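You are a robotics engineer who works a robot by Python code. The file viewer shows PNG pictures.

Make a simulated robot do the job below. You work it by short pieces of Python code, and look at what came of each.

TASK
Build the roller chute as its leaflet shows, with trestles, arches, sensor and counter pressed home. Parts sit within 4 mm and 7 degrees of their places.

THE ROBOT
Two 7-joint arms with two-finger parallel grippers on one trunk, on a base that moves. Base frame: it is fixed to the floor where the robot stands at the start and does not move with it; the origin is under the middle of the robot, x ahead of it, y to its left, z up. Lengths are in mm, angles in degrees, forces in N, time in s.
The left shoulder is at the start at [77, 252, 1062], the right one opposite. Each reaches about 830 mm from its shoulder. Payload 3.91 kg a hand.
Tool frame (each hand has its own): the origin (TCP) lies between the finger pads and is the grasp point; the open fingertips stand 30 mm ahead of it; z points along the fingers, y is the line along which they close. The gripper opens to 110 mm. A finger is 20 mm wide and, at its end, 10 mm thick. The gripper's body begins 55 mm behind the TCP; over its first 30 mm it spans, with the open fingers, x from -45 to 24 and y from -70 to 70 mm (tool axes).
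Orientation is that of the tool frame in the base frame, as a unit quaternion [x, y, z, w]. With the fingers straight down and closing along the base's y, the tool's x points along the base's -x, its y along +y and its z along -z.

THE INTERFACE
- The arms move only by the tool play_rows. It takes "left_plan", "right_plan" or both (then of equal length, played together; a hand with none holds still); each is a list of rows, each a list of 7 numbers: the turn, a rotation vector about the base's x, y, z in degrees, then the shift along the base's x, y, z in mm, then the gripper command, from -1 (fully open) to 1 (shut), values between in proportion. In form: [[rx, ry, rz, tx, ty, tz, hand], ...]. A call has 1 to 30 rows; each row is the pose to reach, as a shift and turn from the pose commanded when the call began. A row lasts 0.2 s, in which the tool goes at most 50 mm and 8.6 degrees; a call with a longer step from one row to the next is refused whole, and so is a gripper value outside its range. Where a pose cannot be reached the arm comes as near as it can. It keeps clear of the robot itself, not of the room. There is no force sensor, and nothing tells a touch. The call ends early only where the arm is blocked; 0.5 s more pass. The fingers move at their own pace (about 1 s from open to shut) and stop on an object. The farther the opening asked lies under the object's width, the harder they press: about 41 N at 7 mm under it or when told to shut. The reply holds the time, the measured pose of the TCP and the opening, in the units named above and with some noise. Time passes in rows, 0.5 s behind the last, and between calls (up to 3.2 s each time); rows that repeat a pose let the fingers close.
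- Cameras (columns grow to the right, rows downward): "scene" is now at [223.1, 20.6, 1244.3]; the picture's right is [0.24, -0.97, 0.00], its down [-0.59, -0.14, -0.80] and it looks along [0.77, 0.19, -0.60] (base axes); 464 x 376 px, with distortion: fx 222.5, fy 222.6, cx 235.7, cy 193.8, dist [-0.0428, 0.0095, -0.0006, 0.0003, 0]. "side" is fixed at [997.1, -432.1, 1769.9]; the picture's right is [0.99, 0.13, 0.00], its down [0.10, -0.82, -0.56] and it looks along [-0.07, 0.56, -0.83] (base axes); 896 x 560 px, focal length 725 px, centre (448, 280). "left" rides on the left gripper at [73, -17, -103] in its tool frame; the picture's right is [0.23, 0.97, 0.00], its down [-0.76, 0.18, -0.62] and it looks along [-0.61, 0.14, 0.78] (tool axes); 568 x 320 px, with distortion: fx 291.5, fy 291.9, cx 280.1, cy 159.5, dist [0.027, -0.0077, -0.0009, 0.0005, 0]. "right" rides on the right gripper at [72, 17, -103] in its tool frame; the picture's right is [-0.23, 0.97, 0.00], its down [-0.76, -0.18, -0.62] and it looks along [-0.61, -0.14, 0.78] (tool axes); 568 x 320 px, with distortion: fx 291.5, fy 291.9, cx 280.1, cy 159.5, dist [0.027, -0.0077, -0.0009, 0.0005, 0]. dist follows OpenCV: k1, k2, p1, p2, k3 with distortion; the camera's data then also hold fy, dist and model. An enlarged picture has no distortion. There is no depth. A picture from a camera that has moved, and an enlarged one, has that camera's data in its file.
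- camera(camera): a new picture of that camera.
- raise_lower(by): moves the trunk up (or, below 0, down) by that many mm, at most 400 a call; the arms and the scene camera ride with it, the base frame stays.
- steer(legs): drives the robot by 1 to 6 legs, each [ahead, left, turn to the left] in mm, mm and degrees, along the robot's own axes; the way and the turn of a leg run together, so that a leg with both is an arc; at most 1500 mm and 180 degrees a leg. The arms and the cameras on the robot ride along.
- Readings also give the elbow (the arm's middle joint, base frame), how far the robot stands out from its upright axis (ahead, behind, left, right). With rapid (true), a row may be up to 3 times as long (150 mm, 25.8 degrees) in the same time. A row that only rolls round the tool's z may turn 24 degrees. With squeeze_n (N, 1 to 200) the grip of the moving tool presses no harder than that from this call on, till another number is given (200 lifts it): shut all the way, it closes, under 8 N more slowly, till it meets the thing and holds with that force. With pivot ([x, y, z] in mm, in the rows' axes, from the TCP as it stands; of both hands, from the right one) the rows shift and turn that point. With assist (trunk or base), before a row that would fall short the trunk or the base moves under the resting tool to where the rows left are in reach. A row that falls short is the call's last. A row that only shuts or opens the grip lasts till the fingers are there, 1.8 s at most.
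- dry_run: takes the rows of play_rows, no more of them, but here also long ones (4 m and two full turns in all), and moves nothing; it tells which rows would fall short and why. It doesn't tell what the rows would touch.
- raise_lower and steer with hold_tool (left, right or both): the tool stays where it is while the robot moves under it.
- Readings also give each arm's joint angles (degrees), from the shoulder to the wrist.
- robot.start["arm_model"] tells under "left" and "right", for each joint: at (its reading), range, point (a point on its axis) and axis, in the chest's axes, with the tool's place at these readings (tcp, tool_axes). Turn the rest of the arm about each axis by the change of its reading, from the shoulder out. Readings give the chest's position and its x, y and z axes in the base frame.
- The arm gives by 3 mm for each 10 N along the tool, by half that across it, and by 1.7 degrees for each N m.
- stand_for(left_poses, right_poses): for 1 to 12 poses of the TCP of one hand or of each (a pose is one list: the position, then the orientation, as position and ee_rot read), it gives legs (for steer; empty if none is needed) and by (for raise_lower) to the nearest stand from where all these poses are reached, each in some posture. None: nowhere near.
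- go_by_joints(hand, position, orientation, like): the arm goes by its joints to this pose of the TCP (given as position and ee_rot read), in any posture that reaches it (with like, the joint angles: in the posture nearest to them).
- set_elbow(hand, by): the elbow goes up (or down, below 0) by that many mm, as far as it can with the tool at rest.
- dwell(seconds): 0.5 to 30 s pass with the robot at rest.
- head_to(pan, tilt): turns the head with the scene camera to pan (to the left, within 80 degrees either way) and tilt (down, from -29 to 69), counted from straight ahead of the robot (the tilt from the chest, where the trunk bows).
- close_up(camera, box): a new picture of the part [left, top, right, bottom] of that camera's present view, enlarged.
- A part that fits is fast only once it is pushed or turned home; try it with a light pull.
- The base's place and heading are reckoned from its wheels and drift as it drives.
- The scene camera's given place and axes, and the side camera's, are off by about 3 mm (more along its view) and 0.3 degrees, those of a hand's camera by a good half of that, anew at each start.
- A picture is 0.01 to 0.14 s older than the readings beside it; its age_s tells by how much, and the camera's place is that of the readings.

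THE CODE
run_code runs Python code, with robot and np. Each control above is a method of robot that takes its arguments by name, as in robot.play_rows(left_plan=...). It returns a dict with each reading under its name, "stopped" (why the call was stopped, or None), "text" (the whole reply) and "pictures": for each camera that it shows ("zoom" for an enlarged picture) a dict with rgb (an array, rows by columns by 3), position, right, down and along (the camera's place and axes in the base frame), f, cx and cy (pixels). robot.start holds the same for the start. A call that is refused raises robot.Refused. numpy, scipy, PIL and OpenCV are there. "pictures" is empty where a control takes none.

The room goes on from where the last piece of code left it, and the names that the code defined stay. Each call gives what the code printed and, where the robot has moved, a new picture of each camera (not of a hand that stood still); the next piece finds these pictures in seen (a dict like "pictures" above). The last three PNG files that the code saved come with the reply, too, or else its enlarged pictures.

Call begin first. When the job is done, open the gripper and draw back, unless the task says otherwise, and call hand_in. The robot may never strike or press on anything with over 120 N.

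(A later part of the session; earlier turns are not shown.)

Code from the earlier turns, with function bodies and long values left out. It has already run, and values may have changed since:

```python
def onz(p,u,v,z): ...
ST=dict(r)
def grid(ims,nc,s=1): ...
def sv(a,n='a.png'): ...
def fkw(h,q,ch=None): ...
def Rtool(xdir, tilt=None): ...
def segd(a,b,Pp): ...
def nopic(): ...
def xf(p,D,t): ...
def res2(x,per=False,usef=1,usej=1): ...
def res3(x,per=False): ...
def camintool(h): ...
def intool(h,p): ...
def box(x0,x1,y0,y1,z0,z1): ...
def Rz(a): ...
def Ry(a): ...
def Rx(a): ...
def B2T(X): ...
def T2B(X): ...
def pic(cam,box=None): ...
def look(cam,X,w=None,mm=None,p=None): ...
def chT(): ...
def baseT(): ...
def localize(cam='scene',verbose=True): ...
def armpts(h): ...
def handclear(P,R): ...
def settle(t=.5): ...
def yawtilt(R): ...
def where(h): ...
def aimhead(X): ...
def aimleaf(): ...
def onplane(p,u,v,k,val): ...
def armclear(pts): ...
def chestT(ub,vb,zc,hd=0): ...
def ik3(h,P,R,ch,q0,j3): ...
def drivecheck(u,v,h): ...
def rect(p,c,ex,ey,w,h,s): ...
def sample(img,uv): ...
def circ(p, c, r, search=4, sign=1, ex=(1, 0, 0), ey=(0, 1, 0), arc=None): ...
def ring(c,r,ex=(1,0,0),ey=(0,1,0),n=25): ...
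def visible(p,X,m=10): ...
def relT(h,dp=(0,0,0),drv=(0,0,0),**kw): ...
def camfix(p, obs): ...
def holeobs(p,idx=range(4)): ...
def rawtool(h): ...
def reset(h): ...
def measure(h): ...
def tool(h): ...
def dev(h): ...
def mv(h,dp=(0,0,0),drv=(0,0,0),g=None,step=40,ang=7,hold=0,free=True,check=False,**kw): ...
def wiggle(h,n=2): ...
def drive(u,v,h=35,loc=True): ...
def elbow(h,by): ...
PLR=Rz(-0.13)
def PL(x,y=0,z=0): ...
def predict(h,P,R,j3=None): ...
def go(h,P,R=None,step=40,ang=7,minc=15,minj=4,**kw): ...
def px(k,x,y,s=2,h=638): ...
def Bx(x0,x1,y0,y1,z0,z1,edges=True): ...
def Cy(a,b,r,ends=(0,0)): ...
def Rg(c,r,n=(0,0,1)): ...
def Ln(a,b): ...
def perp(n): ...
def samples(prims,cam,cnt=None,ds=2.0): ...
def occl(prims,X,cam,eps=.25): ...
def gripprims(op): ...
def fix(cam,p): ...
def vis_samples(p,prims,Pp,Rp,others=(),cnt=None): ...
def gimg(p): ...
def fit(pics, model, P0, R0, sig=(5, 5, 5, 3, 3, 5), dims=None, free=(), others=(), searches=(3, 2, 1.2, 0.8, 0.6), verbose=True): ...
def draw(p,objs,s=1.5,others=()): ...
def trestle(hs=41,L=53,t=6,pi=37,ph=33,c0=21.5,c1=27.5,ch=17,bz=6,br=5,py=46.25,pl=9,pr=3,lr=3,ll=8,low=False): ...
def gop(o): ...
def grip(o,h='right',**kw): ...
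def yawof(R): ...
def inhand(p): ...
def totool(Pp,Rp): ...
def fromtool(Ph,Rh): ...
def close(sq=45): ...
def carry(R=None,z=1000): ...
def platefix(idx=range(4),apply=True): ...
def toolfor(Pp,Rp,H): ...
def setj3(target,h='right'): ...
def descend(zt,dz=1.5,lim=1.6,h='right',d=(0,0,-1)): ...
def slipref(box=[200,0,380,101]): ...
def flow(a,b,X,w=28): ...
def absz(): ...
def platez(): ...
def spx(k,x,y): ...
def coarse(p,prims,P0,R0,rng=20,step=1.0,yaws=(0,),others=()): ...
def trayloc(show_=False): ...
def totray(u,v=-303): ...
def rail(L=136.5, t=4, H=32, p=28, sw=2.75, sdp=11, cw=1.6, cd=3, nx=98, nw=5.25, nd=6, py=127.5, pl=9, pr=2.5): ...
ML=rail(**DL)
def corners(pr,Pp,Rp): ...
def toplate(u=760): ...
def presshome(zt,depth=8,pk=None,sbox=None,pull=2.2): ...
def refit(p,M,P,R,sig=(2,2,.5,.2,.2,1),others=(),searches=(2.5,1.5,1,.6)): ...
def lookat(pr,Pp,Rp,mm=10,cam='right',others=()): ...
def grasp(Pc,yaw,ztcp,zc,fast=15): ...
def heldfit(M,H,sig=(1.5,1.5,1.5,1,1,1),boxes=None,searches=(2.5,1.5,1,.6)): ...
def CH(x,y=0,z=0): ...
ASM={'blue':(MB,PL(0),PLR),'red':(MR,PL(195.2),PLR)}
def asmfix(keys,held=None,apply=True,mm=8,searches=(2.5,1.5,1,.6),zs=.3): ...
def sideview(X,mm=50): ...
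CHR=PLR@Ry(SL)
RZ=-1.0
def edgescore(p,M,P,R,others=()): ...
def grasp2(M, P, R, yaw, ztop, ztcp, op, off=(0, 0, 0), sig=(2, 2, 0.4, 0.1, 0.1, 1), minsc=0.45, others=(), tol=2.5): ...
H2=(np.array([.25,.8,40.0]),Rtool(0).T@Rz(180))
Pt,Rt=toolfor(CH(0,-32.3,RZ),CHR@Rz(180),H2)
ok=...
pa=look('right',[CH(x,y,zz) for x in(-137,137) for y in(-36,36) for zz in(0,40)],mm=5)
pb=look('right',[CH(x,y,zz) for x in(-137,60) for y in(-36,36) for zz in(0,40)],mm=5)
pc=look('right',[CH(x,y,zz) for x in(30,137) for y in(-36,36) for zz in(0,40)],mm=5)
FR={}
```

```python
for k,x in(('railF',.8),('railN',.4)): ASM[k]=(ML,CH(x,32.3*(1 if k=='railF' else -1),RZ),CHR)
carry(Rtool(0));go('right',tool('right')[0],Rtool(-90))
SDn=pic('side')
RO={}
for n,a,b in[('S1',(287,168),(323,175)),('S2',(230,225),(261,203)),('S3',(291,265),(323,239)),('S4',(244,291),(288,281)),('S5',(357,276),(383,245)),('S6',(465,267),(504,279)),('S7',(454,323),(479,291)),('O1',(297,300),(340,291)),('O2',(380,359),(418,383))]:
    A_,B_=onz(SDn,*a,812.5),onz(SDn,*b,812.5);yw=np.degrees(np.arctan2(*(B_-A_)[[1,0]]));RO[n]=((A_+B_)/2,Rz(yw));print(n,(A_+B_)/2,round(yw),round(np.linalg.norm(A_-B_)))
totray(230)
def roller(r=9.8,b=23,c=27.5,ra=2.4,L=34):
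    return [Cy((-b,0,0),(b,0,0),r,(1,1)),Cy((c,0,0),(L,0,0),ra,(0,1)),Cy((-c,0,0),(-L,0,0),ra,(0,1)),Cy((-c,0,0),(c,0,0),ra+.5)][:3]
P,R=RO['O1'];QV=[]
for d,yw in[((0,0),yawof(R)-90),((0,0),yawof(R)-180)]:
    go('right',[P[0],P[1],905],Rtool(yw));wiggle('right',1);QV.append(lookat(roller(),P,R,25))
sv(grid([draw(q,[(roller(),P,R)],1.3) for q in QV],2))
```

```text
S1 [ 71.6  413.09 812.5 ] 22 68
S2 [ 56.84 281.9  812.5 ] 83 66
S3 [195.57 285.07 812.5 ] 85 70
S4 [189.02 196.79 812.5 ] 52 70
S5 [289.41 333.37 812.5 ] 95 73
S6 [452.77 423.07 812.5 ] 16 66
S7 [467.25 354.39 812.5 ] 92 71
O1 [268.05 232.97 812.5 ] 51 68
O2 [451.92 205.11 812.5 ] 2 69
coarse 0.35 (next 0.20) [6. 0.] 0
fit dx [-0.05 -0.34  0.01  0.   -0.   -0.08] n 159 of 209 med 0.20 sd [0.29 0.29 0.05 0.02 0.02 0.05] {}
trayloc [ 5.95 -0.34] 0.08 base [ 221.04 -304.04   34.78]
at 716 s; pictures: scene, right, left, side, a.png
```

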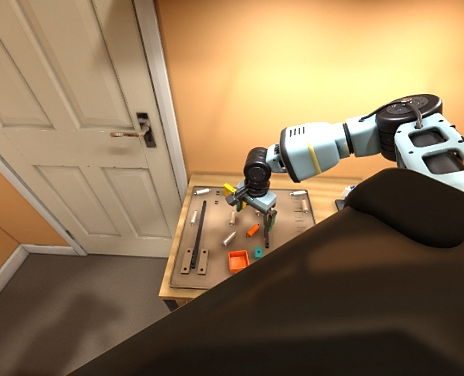

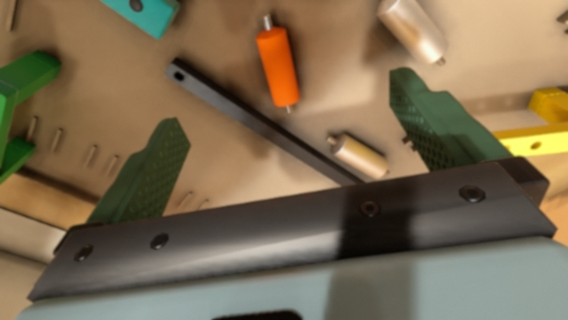

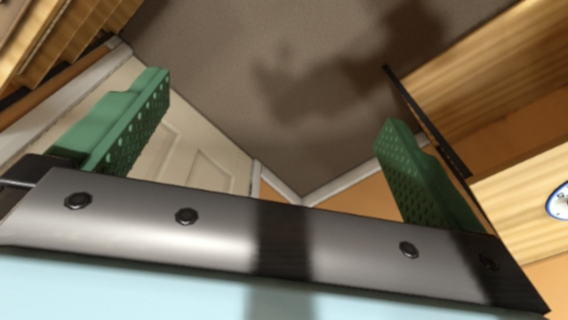

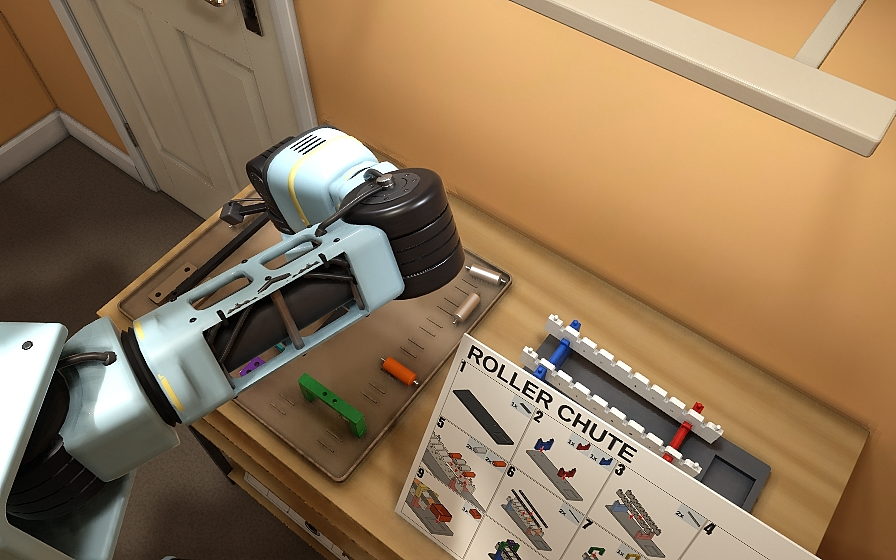

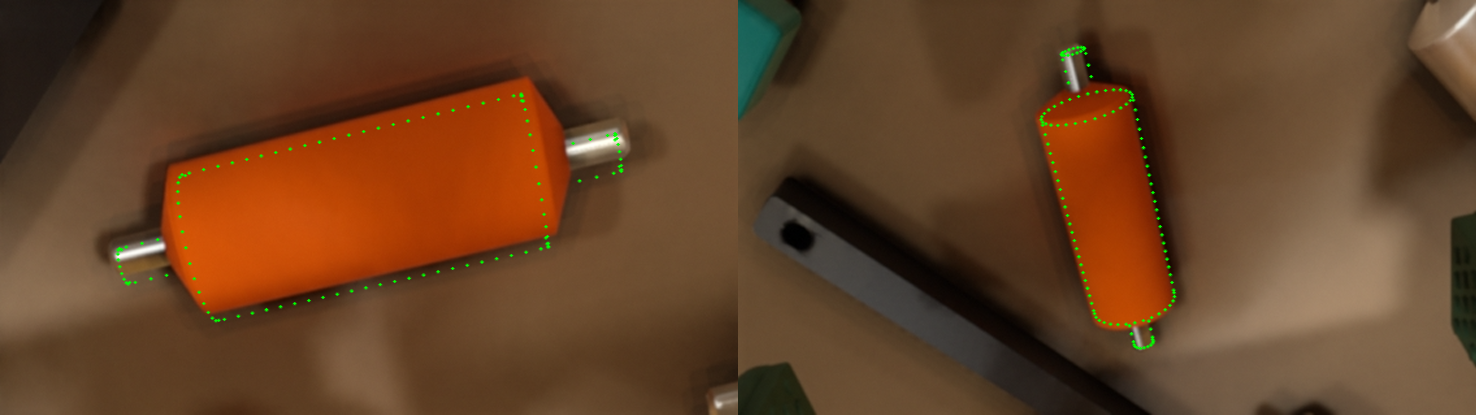

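```python
def roller(r=10,b=23.5,c=27.5,ra=2.4,L=35):
    M=[Cy((-b,0,0),(b,0,0),r,(1,1)),Cy((c,0,0),(L-.5,0,0),ra,(0,1)),Cy((-c,0,0),(-L+.5,0,0),ra,(0,1))]
    for s in(1,-1): M+=[('cyl0',np.array([s*b,0,0.]),np.array([s*(b+2),0,0.]),r*.55,(0,0))]
    return M
_occl=occl
def occl(prims,X,cam,eps=.25): return _occl([('cyl',)+P[1:] if P[0]=='cyl0' else P for P in prims],X,cam,eps)
Pq,Rq,DRo=fit(QV,roller,P,R,sig=(3,3,2,.01,.3,3),dims=dict(r=10,b=23.5,c=27.5,ra=2.4,L=35),free=['r','b','ra','L'],searches=(3,2,1.2,.8,.6));print(Pq,yawof(Rq))
RO['O1']=(Pq,Rz(yawof(Rq)))
sv(grid([draw(q,[(roller(**DRo),Pq,Rq)],1.1) for q in QV],2))
r_=DRo['r']
def needh(phi,dzn,past=2.5,opn=1.2,marg=.7):
    c,s_=np.cos(np.radians(phi)),np.sin(np.radians(phi))
    pts=np.array([[(r_+opn+t)*c+w*s_,(r_+opn+t)*s_-w*c] for t in np.linspace(0,10.3,12) for w in(past,)]+[[(r_+opn+10.3)*c+w*s_,(r_+opn+10.3)*s_-w*c] for w in np.linspace(-20,past,20)])
    for h in np.arange(0,20,.25):
        if np.linalg.norm(pts+[0,h]-[27.84,dzn],axis=1).min()>r_+marg: return h
print([(phi,needh(phi,-3),needh(phi,3)) for phi in(0,10,15,20,25,30,35,40)])
```

```text
fit dx [ 0.27 -0.83 -2.03 -0.    0.02  0.37] n 215 of 253 med 0.10 sd [0.07 0.04 0.13 0.01 0.23 0.11] {'r': 10.15, 'b': 24.18, 'ra': 1.41, 'L': 35.38}
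[268.86 232.65 810.47] 51.199225973246165
[(0, np.float64(8.5), np.float64(14.5)), (10, np.float64(4.75), np.float64(10.75)), (15, np.float64(2.75), np.float64(8.75)), (20, np.float64(0.75), np.float64(6.75)), (25, np.float64(0.0), np.float64(4.5)), (30, np.float64(0.0), np.float64(2.0)), (35, np.float64(0.0), np.float64(0.0)), (40, np.float64(0.0), np.float64(0.0))]
at 716 s; pictures: a.png
```

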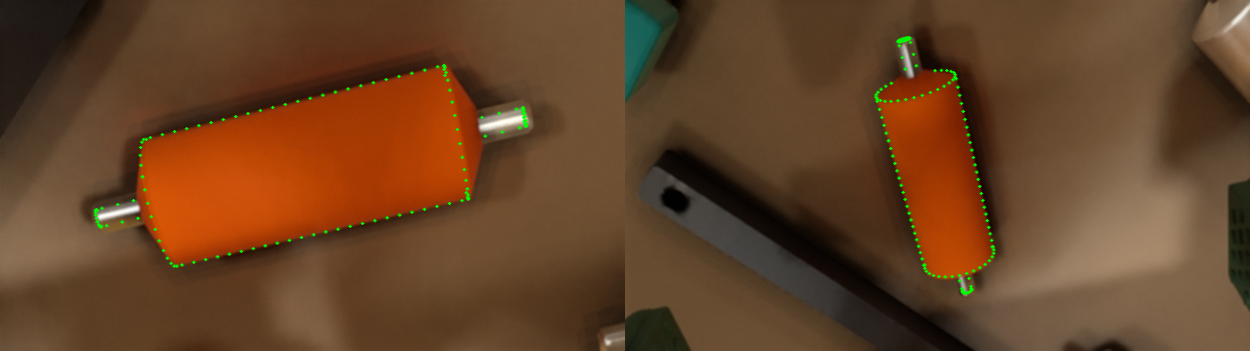

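```python
grip(0);go('right',[250,185,845],Rtool(-110));wiggle('right',2)
lg=[]
for i in range(10):
    mv('right',[0,0,-(4 if i<2 else 1)],free=False);d=dev('right')[0];lg.append('%.1f:%.2f'%(tool('right')[0][2],absz()))
    if d[2]>2.2: break
print(lg);mv('right',[0,0,60],step=10)
MO=roller(10,24,28,2.5,35.7)
def rollerpose(i): return CH((i-5)*28+.6,0,RZ+33.5-11.1+2.5)
def leanR(phi,yaw=-90): return PLR@Ry(phi)@Rtool(yaw)
for ub in(700,760,820):
  ch=chestT(ub,-303,1257,35);o=[]
  for i,phi in((1,-22),(4,-22),(5,0),(6,35),(9,35)):
    R=leanR(phi);P=rollerpose(i)-R@[0,0,27.5];q,e=ik3('right',P,R,ch,np.array([100,45,-120,75,100,-55,60.]),-120);pts=fkw('right',q,ch)[2]
    o.append('%d %s e%.0f c%.0f h%.0f'%(i,q[[0,1,3,4,5,6]].round().astype(int).tolist(),e,armclear(pts),handclear(P,R)))
  print(ub,o)
nopic()
```

```text
['840.9:840.76', '836.9:837.28', '835.9:835.28', '834.9:835.36', '833.9:833.81', '832.9:833.75', '831.9:833.74', '830.9:833.74']
700 ['1 [92, 15, 39, 100, -84, 59] e0 c42 h45', '4 [95, 31, 61, 94, -81, 66] e0 c51 h49', '5 [99, 50, 78, 97, -61, 62] e0 c58 h53', '6 [93, 67, 82, 135, -34, 18] e0 c27 h56', '9 [91, 75, 79, 142, -39, 4] e0 c20 h61']
760 ['1 [87, -1, 11, 102, -87, 49] e12 c13 h45', '4 [93, 20, 46, 98, -83, 62] e0 c42 h49', '5 [98, 40, 71, 100, -61, 63] e0 c59 h53', '6 [93, 60, 80, 133, -32, 25] e0 c33 h56', '9 [92, 69, 81, 138, -35, 13] e0 c31 h61']
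820 ['1 [87, -5, 11, 102, -83, 52] e41 c9 h45', '4 [86, 0, 11, 102, -87, 47] e3 c11 h49', '5 [97, 30, 61, 105, -62, 62] e0 c57 h53', '6 [93, 52, 76, 131, -30, 32] e0 c37 h56', '9 [92, 62, 80, 135, -32, 21] e0 c37 h61']
at 733 s; pictures: scene, right, side, n.png
```

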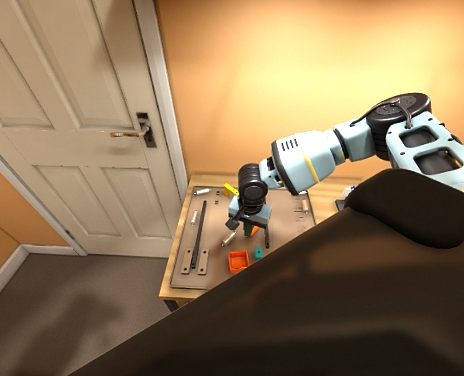

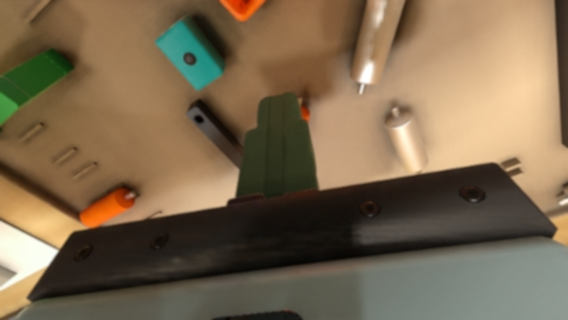

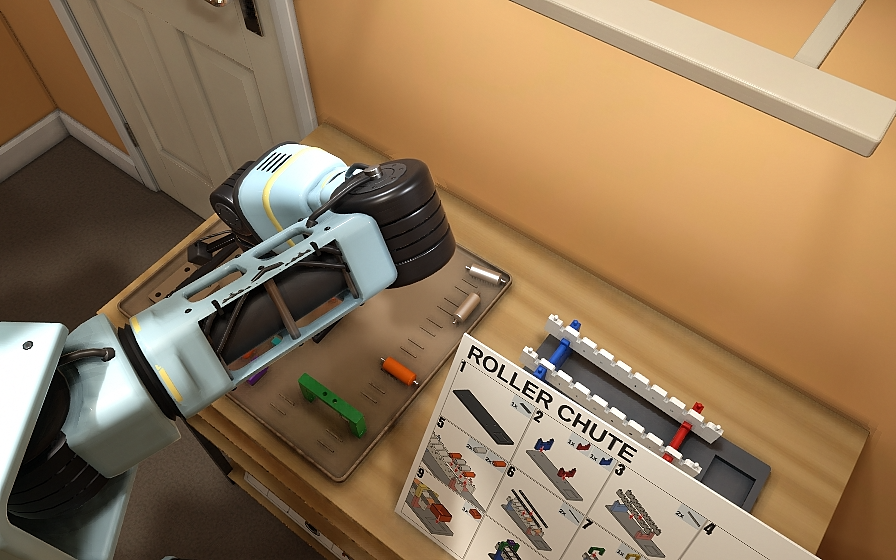

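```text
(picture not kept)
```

```python
ZR=813.4
def findroller(n,yaw,op=32,rng=5,dz=0):
    P,R=RO[n];P=np.r_[P[:2],ZR+dz];grip(op)
    Rt=Rtool(yaw);go('right',np.r_[P[:2],max(tool('right')[0][2],900)],Rt);go('right',np.r_[P[:2],895]+Rt@[8,0,0],Rt);wiggle('right',1)
    p=lookat(MO,P,R,20);P,R=coarse(p,MO,P,R,rng,.7,(-6,-3,0,3,6));P,R=refit(p,MO,P,R,sig=(2,2,.3,.01,.3,2),searches=(2,1.2,.8))
    RO[n]=(P,R);return p
def axisyaw(R,near=-90):
    y=yawof(R);return y-180*np.round((y-near)/180)
def pickroller(n,near=-90,op=32,dz=0,off=0,tol=2.5):
    P,R=RO[n];yw=axisyaw(R,near)
    P,R=grasp2(MO,P,R,yw,ZR+10+dz,840.7+dz,op,off=(off,0,0),sig=(2,2,.3,.01,.3,2),minsc=.35,tol=tol)
    close(12);close(30);H=totool(P,R)
    mv('right',[0,0,10],step=4);mv('right',[0,0,70],step=20)
    if not 17.5<ST['right_opening']<21: raise RuntimeError('bad opening %s'%ST['right_opening'])
    return H
def rollerheld(H):
    H0_=(np.array([H[0][0],.7,H[0][2]]),Rtool(0).T)
    Hn,ph=heldfit(MO,H0_,sig=(1.5,.3,.4,.01,.7,.3),boxes=[[215,30,345,103],[215,85,345,158]],searches=(2,1.2,.8,.6))
    sv(grid([draw(q,[(MO,*Hn)],1) for q in ph],2),'b.png');return Hn
p=findroller('S3',axisyaw(RO['S3'][1]));sv(draw(p,[(MO,*RO['S3'])],1))
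H=pickroller('S3');H=rollerheld(H)
```

```text
coarse 0.41 (next 0.00) [ 0.6 -2.2] 3
fit dx [-0.2   0.24 -0.17  0.    0.09 -0.59] n 76 of 128 med 0.14 sd [0.16 0.07 0.28 0.01 0.26 0.18] {}
[195.92 282.69 813.23] yaw 87.46
fit dx [ 0.85 -0.23 -0.08 -0.    0.08  0.07] n 92 of 128 med 0.08 sd [0.16 0.06 0.26 0.01 0.27 0.16] {}
[196.19 283.52 813.15] yaw 87.53
hover check shift [ 0.27  0.84 -0.08] score 0.84
4.5:(0.2 0.3 -0.0|-0.1 0.1) 2.1:(-0.9 -0.7 0.6|-0.0 0.1) 0.0:(-1.1 -0.5 0.3|0.0 0.0)
1.7:(-0.4 -0.3 0.2|0.0 0.1) 0.0:(-0.5 -0.0 0.6|0.1 0.1)
closed: opening 19.1 dev [-0.48 -0.05  0.58] [0.06 0.08 0.1 ]
closed: opening 18.4 dev [-0.48 -0.06  0.58] [0.05 0.08 0.1 ]
held before [ 0.14  0.7  27.55]
fit dx [-0.47 -0.13 -0.07  0.   -0.08 -0.02] n 44 of 74 med 0.07 sd [0.22 0.09 0.37 0.01 0.6  0.18] {}
held [-0.33  0.83 27.62] [[1.0, 0.0004, -0.0014], [0.0004, -1.0, -0.0], [-0.0014, -0.0, -1.0]]
at 756 s; pictures: scene, right, side, a.png, g.png, b.png
```

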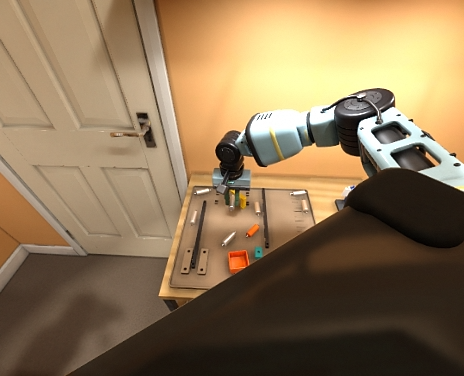

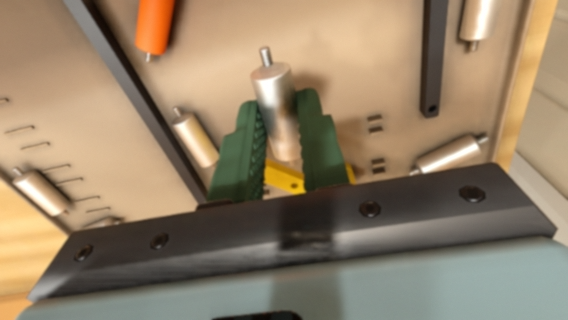

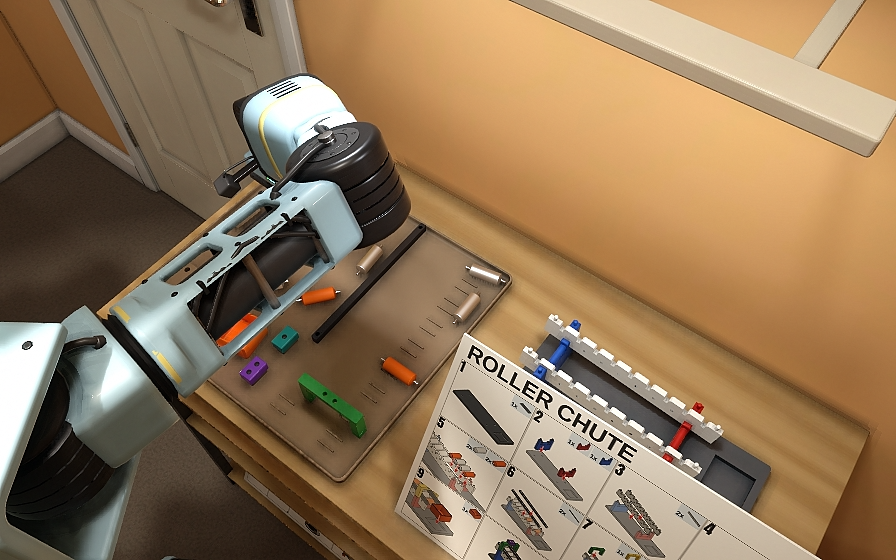

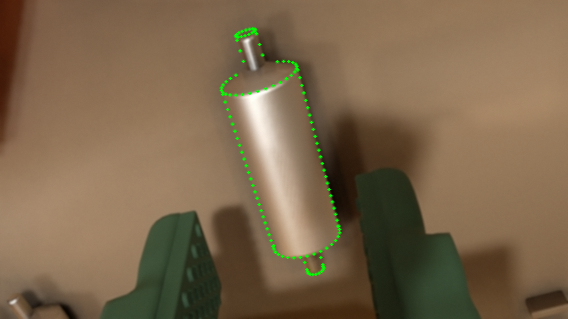

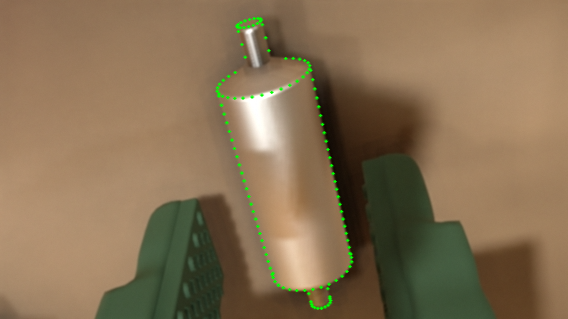

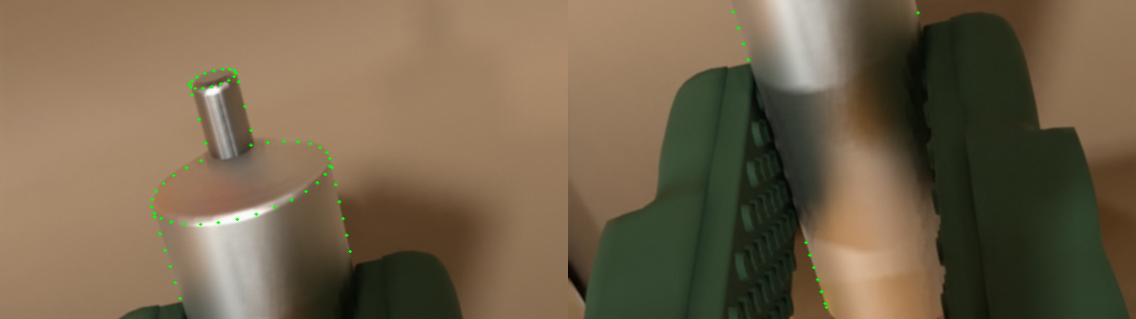

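```python
def railoffs(i,held):
    c=CH((i-5)*28,0,RZ+30);res=[]
    p=look('right',[c+CHR@[x,y,0] for x in(-42,42) for y in(-38,38)],mm=4)
    objs=[]
    for k in('railN','railF'):
        M,P,R=ASM[k];oth=[v for kk,v in ASM.items() if kk!=k]+[(held[0],*fromtool(*held[1]))]
        Pq,Rq,_=fit([p],M,P,R,sig=(2,2,.15,.02,.02,.02),others=oth,searches=(2,1.2,.8),verbose=False);res.append(CHR.T@(Pq-P));objs.append((M,Pq,Rq))
    print('rail offs',np.round(res,2).tolist());sv(draw(p,objs+[(held[0],*fromtool(*held[1]))],1.2,[v for kk,v in ASM.items() if kk[:4]!='rail']),'r.png')
    return np.array(res)
def placeroller(i,phi,H,h=0.3,yaw=-90):
    R=leanR(phi,yaw);S=rollerpose(i);Pt=S-R@H[0]
    go('right',[Pt[0],335,985],leanR(0,yaw));go('right',Pt+[0,0,55],R);setj3(-128)
    go('right',Pt+[0,0,26],R,step=15);wiggle('right',1);where('right')
    d=railoffs(i,(MO,H)).mean(0)
    if np.abs(d[:2]).max()>2: raise RuntimeError('rails off')
    Pt=Pt+CHR@[d[0],d[1],0];go('right',Pt+[0,0,14],R,step=6)
    ok=descend(Pt[2]+h,2,lim=1.7)
    return ok,Pt,R
def letgo(op=23):
    grip(op);P,R=tool('right');mv('right',-R[:,2]*8+[0,0,3],step=3);mv('right',-R[:,2]*25+[0,0,30],step=15)
carry(Rtool(-90));toplate(720)
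ok,Pt,Rt=placeroller(5,0,H);print(ok,absz()-Pt[2])
sv(look('right',[rollerpose(5)+[x,y,0] for x in(-25,25) for y in(-40,40)],mm=4)['rgb'],'a.png')
```

```text
loc 79 [3.44, 4.25, 0.05, 0.0, 0.0, 0.52] px 0.08 base [ 724.84 -301.58   35.09]
right [734.61 334.64 926.23] ypr [-90.12, 0.13, 0.1] open 18.4 q [100, 44, -123, 75, 101, -61, 62] elb [ 960.  181. 1259.] clr 72
rail offs [[-0.62, 1.05, 0.06], [-0.34, 0.46, 0.08]]
11.9:(0.3 0.6 0.5|0.2 -0.1) 9.9:(-0.8 0.1 0.9|0.1 -0.1) 7.9:(-0.1 0.2 -0.2|0.1 -0.1) 5.9:(0.2 0.6 0.8|0.1 -0.1) 3.9:(-0.1 0.7 0.3|0.2 -0.1) 1.9:(-0.7 -0.5 0.2|0.1 -0.1) 0.0:(-0.2 -0.4 1.0|0.1 -0.1)
True 1.333837070435493
at 782 s; pictures: scene, right, left, side, r.png, a.png
```

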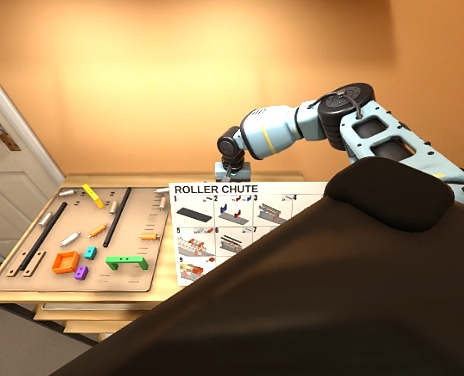

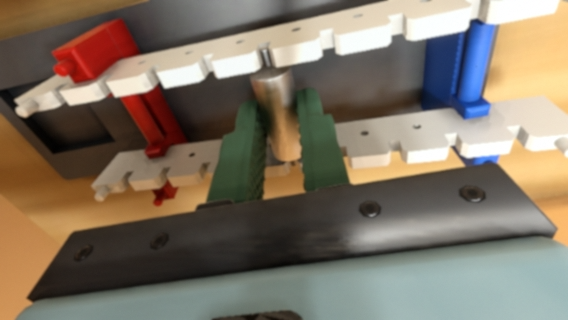

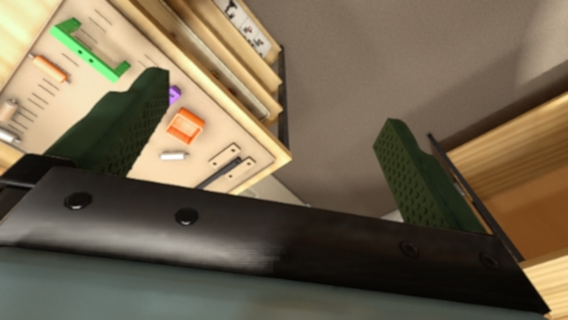

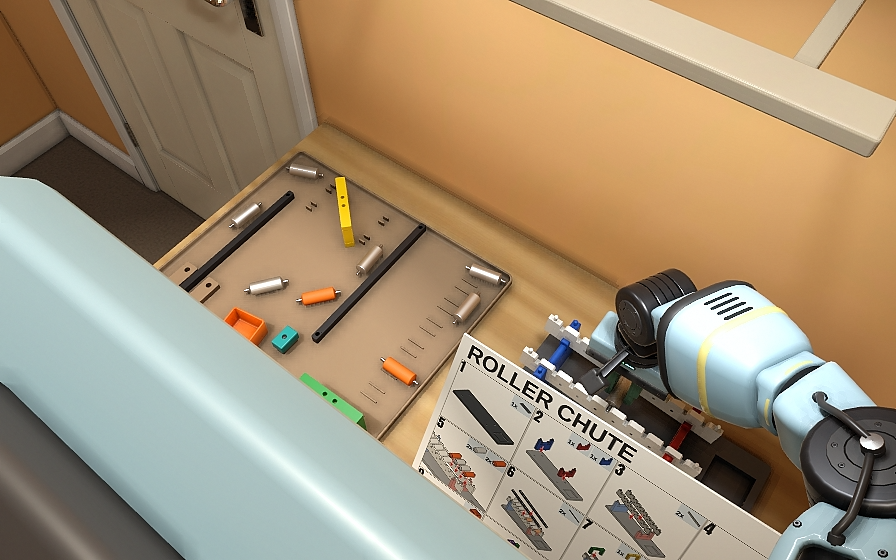

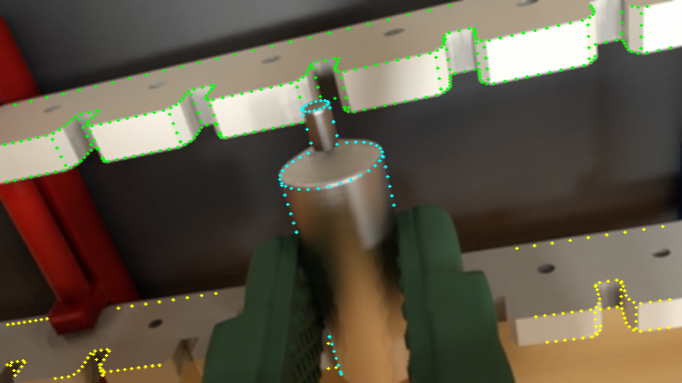

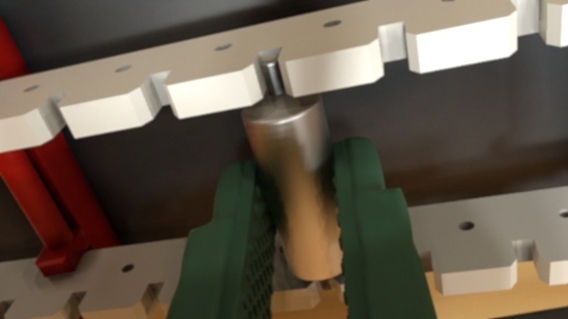

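```python
RORI=PLR@Rz(90)
def checkroller(i):
    P=rollerpose(i);oth=list(ASM.values())
    p=lookat(MO,P,RORI,30,others=oth);Pq,Rq,_=fit([p],MO,P,RORI,sig=(1,1,1,.01,1,1),others=oth,searches=(2,1.2,.8),verbose=False)
    print('roller',i,'off',Pq-P,'score %.2f'%edgescore(p,MO,Pq,Rq,oth));ASM['r%d'%i]=(MO,P,RORI);sv(draw(p,[(MO,P,RORI)],1,oth),'c.png')
def afterroller(i):
    letgo();S=rollerpose(i);go('right',[S[0],332,S[2]+85],Rtool(-90));grip(60);checkroller(i)
def fetch(n,ub,near=-90,op=32,dz=0):
    carry(Rtool(-90));totray(ub)
    p=findroller(n,axisyaw(RO[n][1],near),op,dz=dz)
    H=pickroller(n,near,op,dz);return rollerheld(H)
afterroller(5)
H=fetch('S4',200)
```

```text
roller 5 off [-0.04  0.63  0.86] score 0.96
coarse 0.34 (next 0.18) [10. -6.] 0
fit dx [-0.13  0.05 -0.01 -0.   -0.   -0.15] n 198 of 280 med 0.19 sd [0.28 0.28 0.05 0.02 0.02 0.04] {}
trayloc [ 9.87 -5.95] 0.15 base [ 204.87 -296.62   35.04]
large innovation [-1.75  2.04  0.59]
coarse 0.82 (next 0.00) [-2.2  3.4] 0
fit dx [ 0.03  0.2  -0.11 -0.    0.19  0.36] n 118 of 129 med 0.09 sd [0.14 0.05 0.26 0.01 0.26 0.14] {}
[186.68 200.34 813.29] yaw 52.69
fit dx [ 0.05 -0.42 -0.05  0.    0.24 -0.03] n 119 of 128 med 0.12 sd [0.13 0.05 0.24 0.01 0.25 0.13] {}
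[187.04 200.12 813.25] yaw 52.65
hover check shift [ 0.37 -0.22 -0.05] score 0.95
4.5:(1.1 0.8 0.4|0.0 -0.0) 2.1:(0.3 -0.2 0.1|0.1 0.0) 0.0:(0.7 -0.8 0.2|0.1 -0.0)
1.7:(0.4 -0.2 0.9|0.1 -0.0) 0.0:(0.6 -0.6 0.2|0.1 -0.1)
closed: opening 19.1 dev [ 0.58 -0.51  0.21] [ 0.08 -0.07 -0.08]
closed: opening 18.8 dev [ 0.58 -0.51  0.21] [ 0.08 -0.07 -0.08]
held before [ 0.05  0.7  27.45]
fit dx [ 0.48 -0.17 -0.21  0.    0.03  0.06] n 81 of 90 med 0.06 sd [0.16 0.09 0.36 0.01 0.48 0.18] {}
held [ 0.53  0.87 27.66] [[1.0, -0.0011, 0.0005], [-0.0011, -1.0, -0.0], [0.0005, -0.0, -1.0]]
at 823 s; pictures: scene, right, left, side, c.png, g.png, b.png
```

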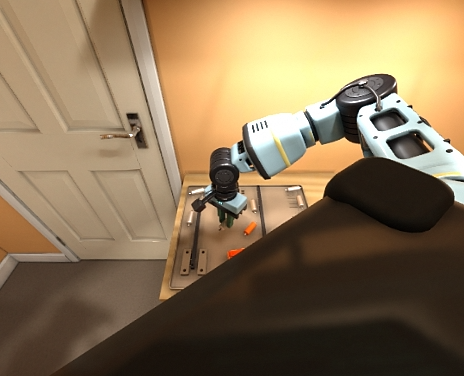

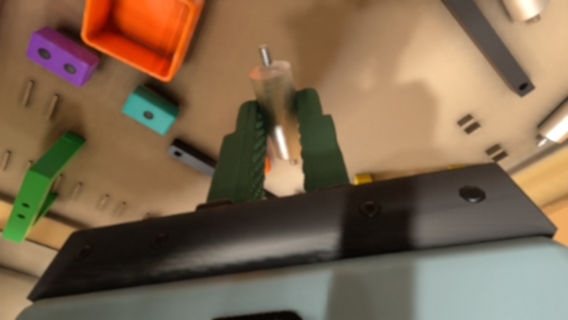

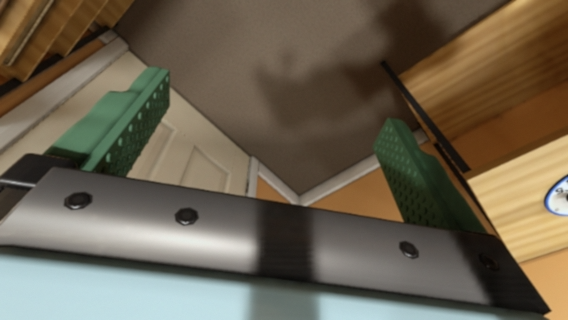

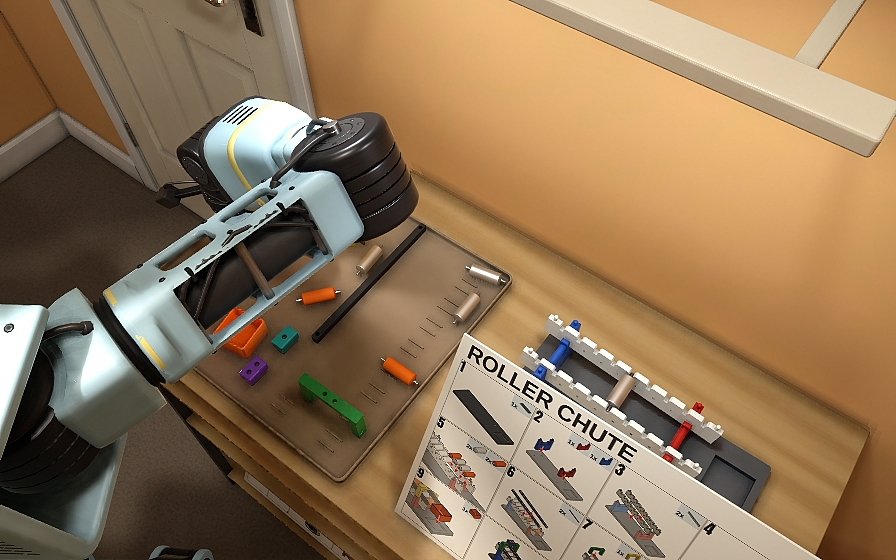

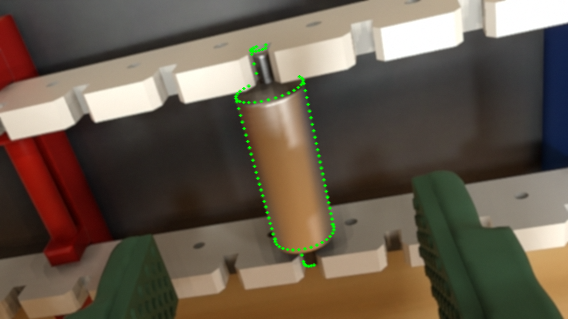

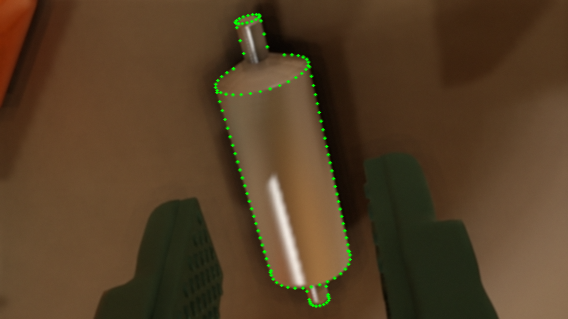

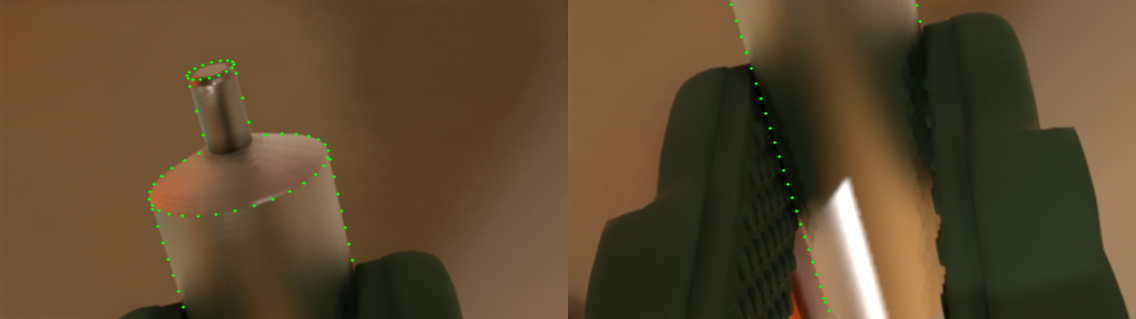

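```python
def rollerpose(i): return CH((i-5)*28+.6,0,RZ+33.5-11.1+2.5+.5)
_sv=sv;KEEP={}
def sv(a,n='a.png'):
    if n in('g.png','r.png','b.png','c.png','t.png'): KEEP[n]=a
    else: _sv(a,n)
def slotview(i): return look('right',[rollerpose(i)+[x,y,0] for x in(-25,25) for y in(-40,40)],mm=4)['rgb']
carry(Rtool(-90));toplate(690)
ok,Pt,Rt=placeroller(4,-22,H);print(ok,absz()-Pt[2])
sv(slotview(4))
```

```text
loc 54 [5.6, -2.75, 0.06, 0.0, -0.0, 0.58] px 0.10 base [ 687.1  -309.81   34.82]
right [696.44 335.38 928.31] ypr [-90.07, -0.06, 22.01] open 18.8 q [96, 32, -122, 60, 96, -82, 63] elb [ 847.  171. 1241.] clr 63
rail offs [[-0.0, 0.71, 0.21], [-0.19, 0.24, 0.28]]
11.8:(0.2 0.5 -0.5|-0.1 0.0) 9.8:(-0.7 0.1 0.1|-0.1 -0.0) 7.8:(0.2 0.1 -1.0|-0.1 -0.0) 5.8:(-0.6 0.1 0.1|-0.1 -0.1) 3.8:(1.1 -0.0 0.2|-0.0 -0.0) 1.8:(0.1 -0.0 -0.2|-0.1 0.0) 0.0:(-0.3 -0.2 0.0|0.0 -0.1)
True 0.31396201327231665
at 850 s; pictures: scene, right, left, side, a.png
```

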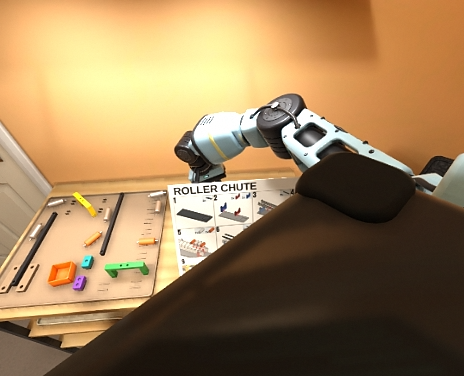

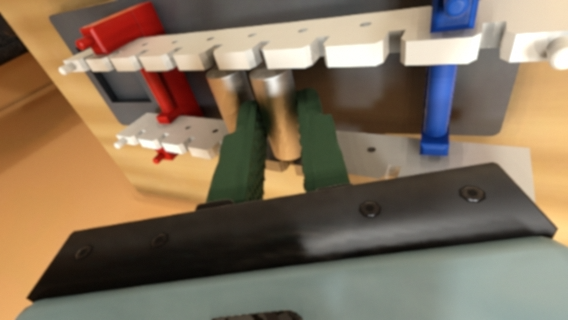

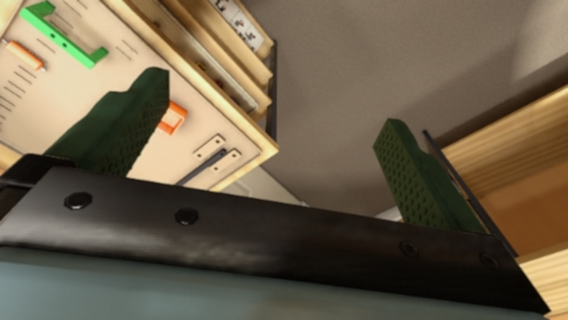

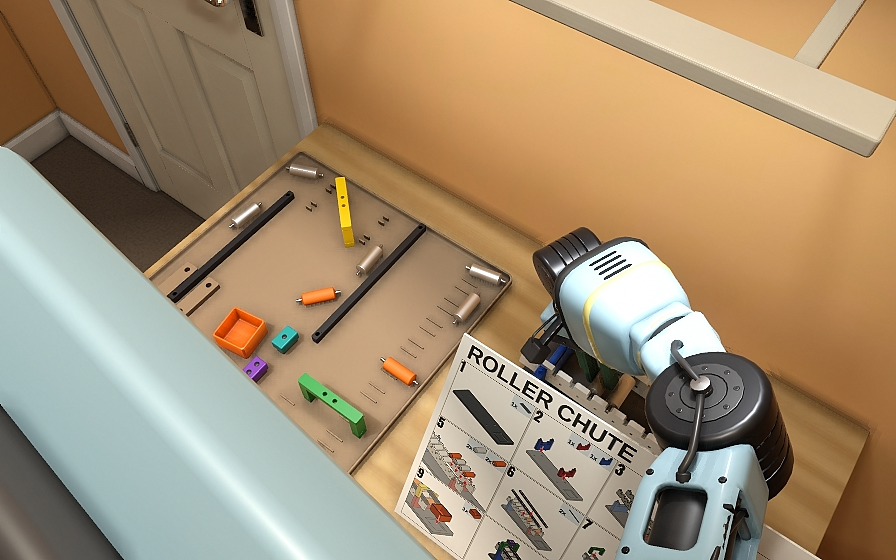

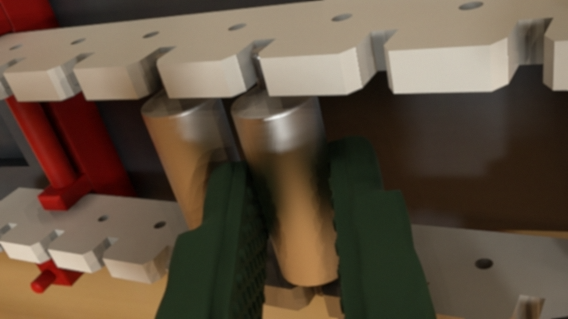

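```python
afterroller(4)
ZB=814
BARS={}
for n,a,b in[('A',(175.5,295.5),(289.3,195.3)),('B',(317.3,336.8),(421.2,229))]:
    A_,B_=onz(SDn,*a,ZB),onz(SDn,*b,ZB);BARS[n]=(A_,B_);print(n,A_,B_,np.linalg.norm(A_-B_))
for n in('S1','S2','S5','S6','S7','O1','O2'):
    P=RO[n][0];print(n,P,round(yawof(RO[n][1])),[round(segd(a,b,P[None])) for a,b in BARS.values()])
H=fetch('S2',80,op=28)
sv(grid([KEEP['c.png'],KEEP['g.png']],2))
```

```text
roller 4 off [-0.17  0.36  0.46] score 0.97
A [ 88.33  98.74 814.  ] [ 88.86 355.42 814.  ] 256.67888866752435
B [317.58 175.99 814.  ] [317.34 432.58 814.  ] 256.59063033690137
S1 [ 71.6  413.09 812.5 ] 22 [60, 246]
S2 [ 56.84 281.9  812.5 ] 83 [32, 261]
S5 [289.41 333.37 812.5 ] 95 [201, 28]
S6 [452.77 423.07 812.5 ] 16 [370, 135]
S7 [467.25 354.39 812.5 ] 92 [378, 150]
O1 [268.86 232.65 810.47] 51 [180, 49]
O2 [451.92 205.11 812.5 ] 2 [363, 134]
coarse 0.28 (next 0.17) [13.  0.] 0
fit dx [ 0.5   0.14 -0.   -0.   -0.   -0.29] n 185 of 273 med 0.17 sd [0.28 0.28 0.05 0.02 0.02 0.04] {}
trayloc [13.5   0.14] 0.29 base [  80.12 -300.66   35.42]
coarse 0.54 (next 0.00) [ 1.3 -0.8] 3
fit dx [ 0.41  0.14 -0.17  0.    0.02 -0.03] n 86 of 127 med 0.08 sd [0.15 0.06 0.27 0.01 0.26 0.17] {}
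[ 58.03 281.52 813.23] yaw 86.29
fit dx [ 0.9  -0.15 -0.24 -0.    0.22  0.05] n 115 of 128 med 0.12 sd [0.14 0.05 0.25 0.01 0.26 0.14] {}
[ 58.24 282.4  812.99] yaw 86.33
hover check shift [ 0.21  0.88 -0.24] score 0.93
4.4:(0.2 -0.3 0.5|0.0 0.0) 2.0:(-0.3 0.3 0.4|0.0 0.0) 0.0:(0.5 -0.3 0.9|0.0 -0.0)
1.7:(-1.2 0.0 4.8|0.1 -0.3)
CONTACT [-1.16  0.04  4.79] [ 0.07 -0.32 -0.03]
Traceback (most recent call last):
  File "code90", line 9, in <module>
    H=fetch('S2',80,op=28)
  File "code88", line 12, in fetch
    H=pickroller(n,near,op,dz);return rollerheld(H)
  File "code86", line 12, in pickroller
    P,R=grasp2(MO,P,R,yw,ZR+10+dz,840.7+dz,op,off=(off,0,0),sig=(2,2,.3,.01,.3,2),minsc=.35,tol=tol)
        ~~~~~~^^^^^^^^^^^^^^^^^^^^^^^^^^^^^^^^^^^^^^^^^^^^^^^^^^^^^^^^^^^^^^^^^^^^^^^^^^^^^^^^^^^^^^
  File "code78", line 15, in grasp2
    if not(descend(max(ztop+30-5,ztcp),2.4) and descend(ztcp,6)): raise RuntimeError('contact on the way down')
                                                                  ^^^^^^^^^^^^^^^^^^^^^^^^^^^^^^^^^^^^^^^^^^^^^
RuntimeError: contact on the way down
at 883 s; pictures: scene, right, left, side, 2235_zoom.png, 2253_zoom.png, 2265_zoom.png
```

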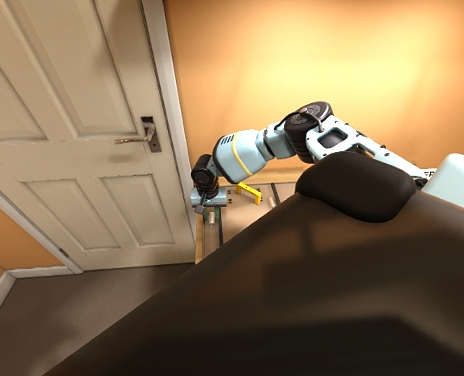

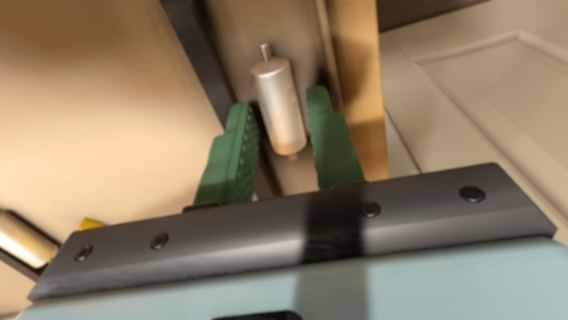

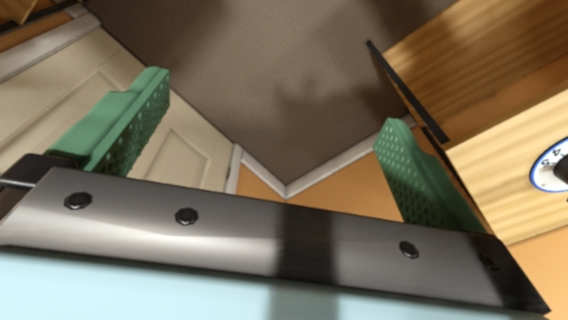

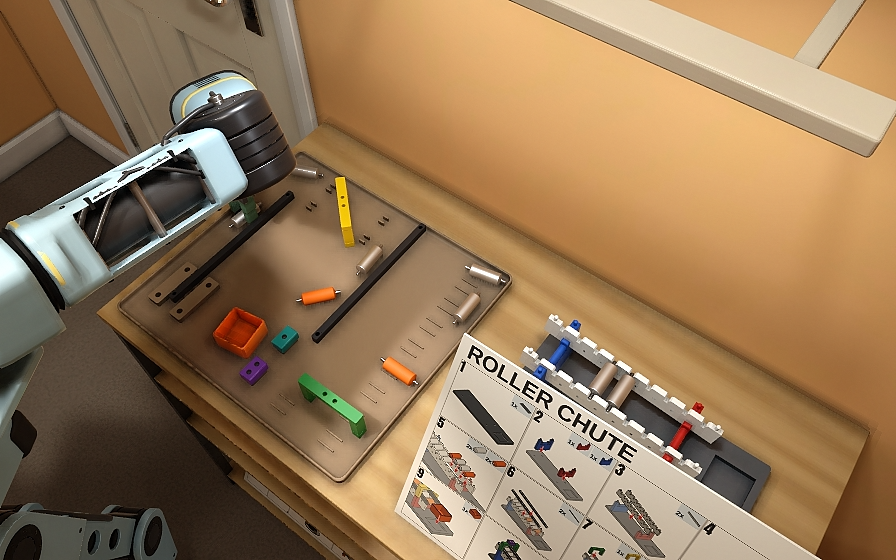

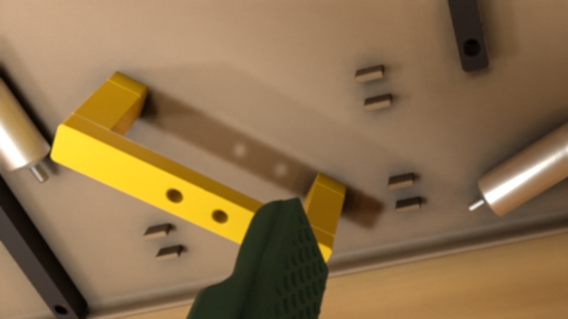

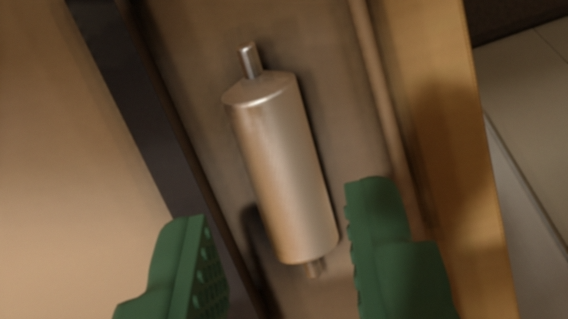

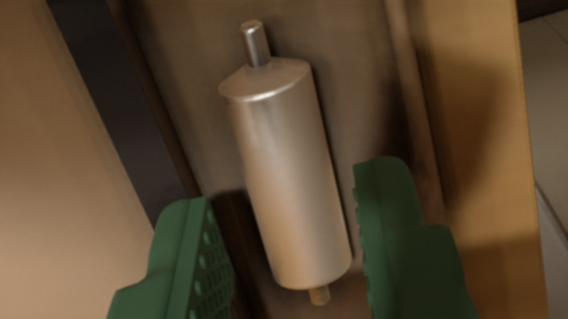

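```python
mv('right',[0,0,5],free=False,step=3);mv('right',[0,0,20],step=8)
def bar(L=135,t=5.5,H=13,hx=127.5,hr=3.2): return [Bx(-L,L,-t,t,0,H)]+[Rg((s*hx,0,H),hr) for s in(1,-1)]
go('right',[100,300,900],Rtool(-90));grip(70);wiggle('right',1)
pb1=look('right',[[80,280,805],[95,365,817]],mm=20)
go('right',[115,325,900],Rtool(-10));wiggle('right',1)
pb2=look('right',[[80,280,805],[95,365,817]],mm=20)
PA,RA=np.array([87.5,227,803.5]),Rz(90)
PA,RA,DA=fit([pb1,pb2],bar,PA,RA,sig=(3,3,.3,.05,.05,.4),dims=dict(L=135,t=5.5,H=13,hx=127.5,hr=3.2),free=['L','t','H','hr'],others=[(MO,*RO['S2'])],searches=(3,2,1.2,.8));print(PA,yawof(RA))
sv(grid([draw(q,[(bar(**DA),PA,RA),(MO,*RO['S2'])],1) for q in(pb1,pb2)],2))
```

```text
fit dx [ 1.26  0.4  -0.43 -0.    0.01 -0.45] n 120 of 132 med 0.07 sd [0.14 0.16 0.24 0.05 0.05 0.09] {'L': 136.22, 't': 5.5, 'H': 11.99, 'hr': 3.17}
[ 87.1  228.26 803.07] 89.55229454938457
at 896 s; pictures: scene, right, side, a.png
```

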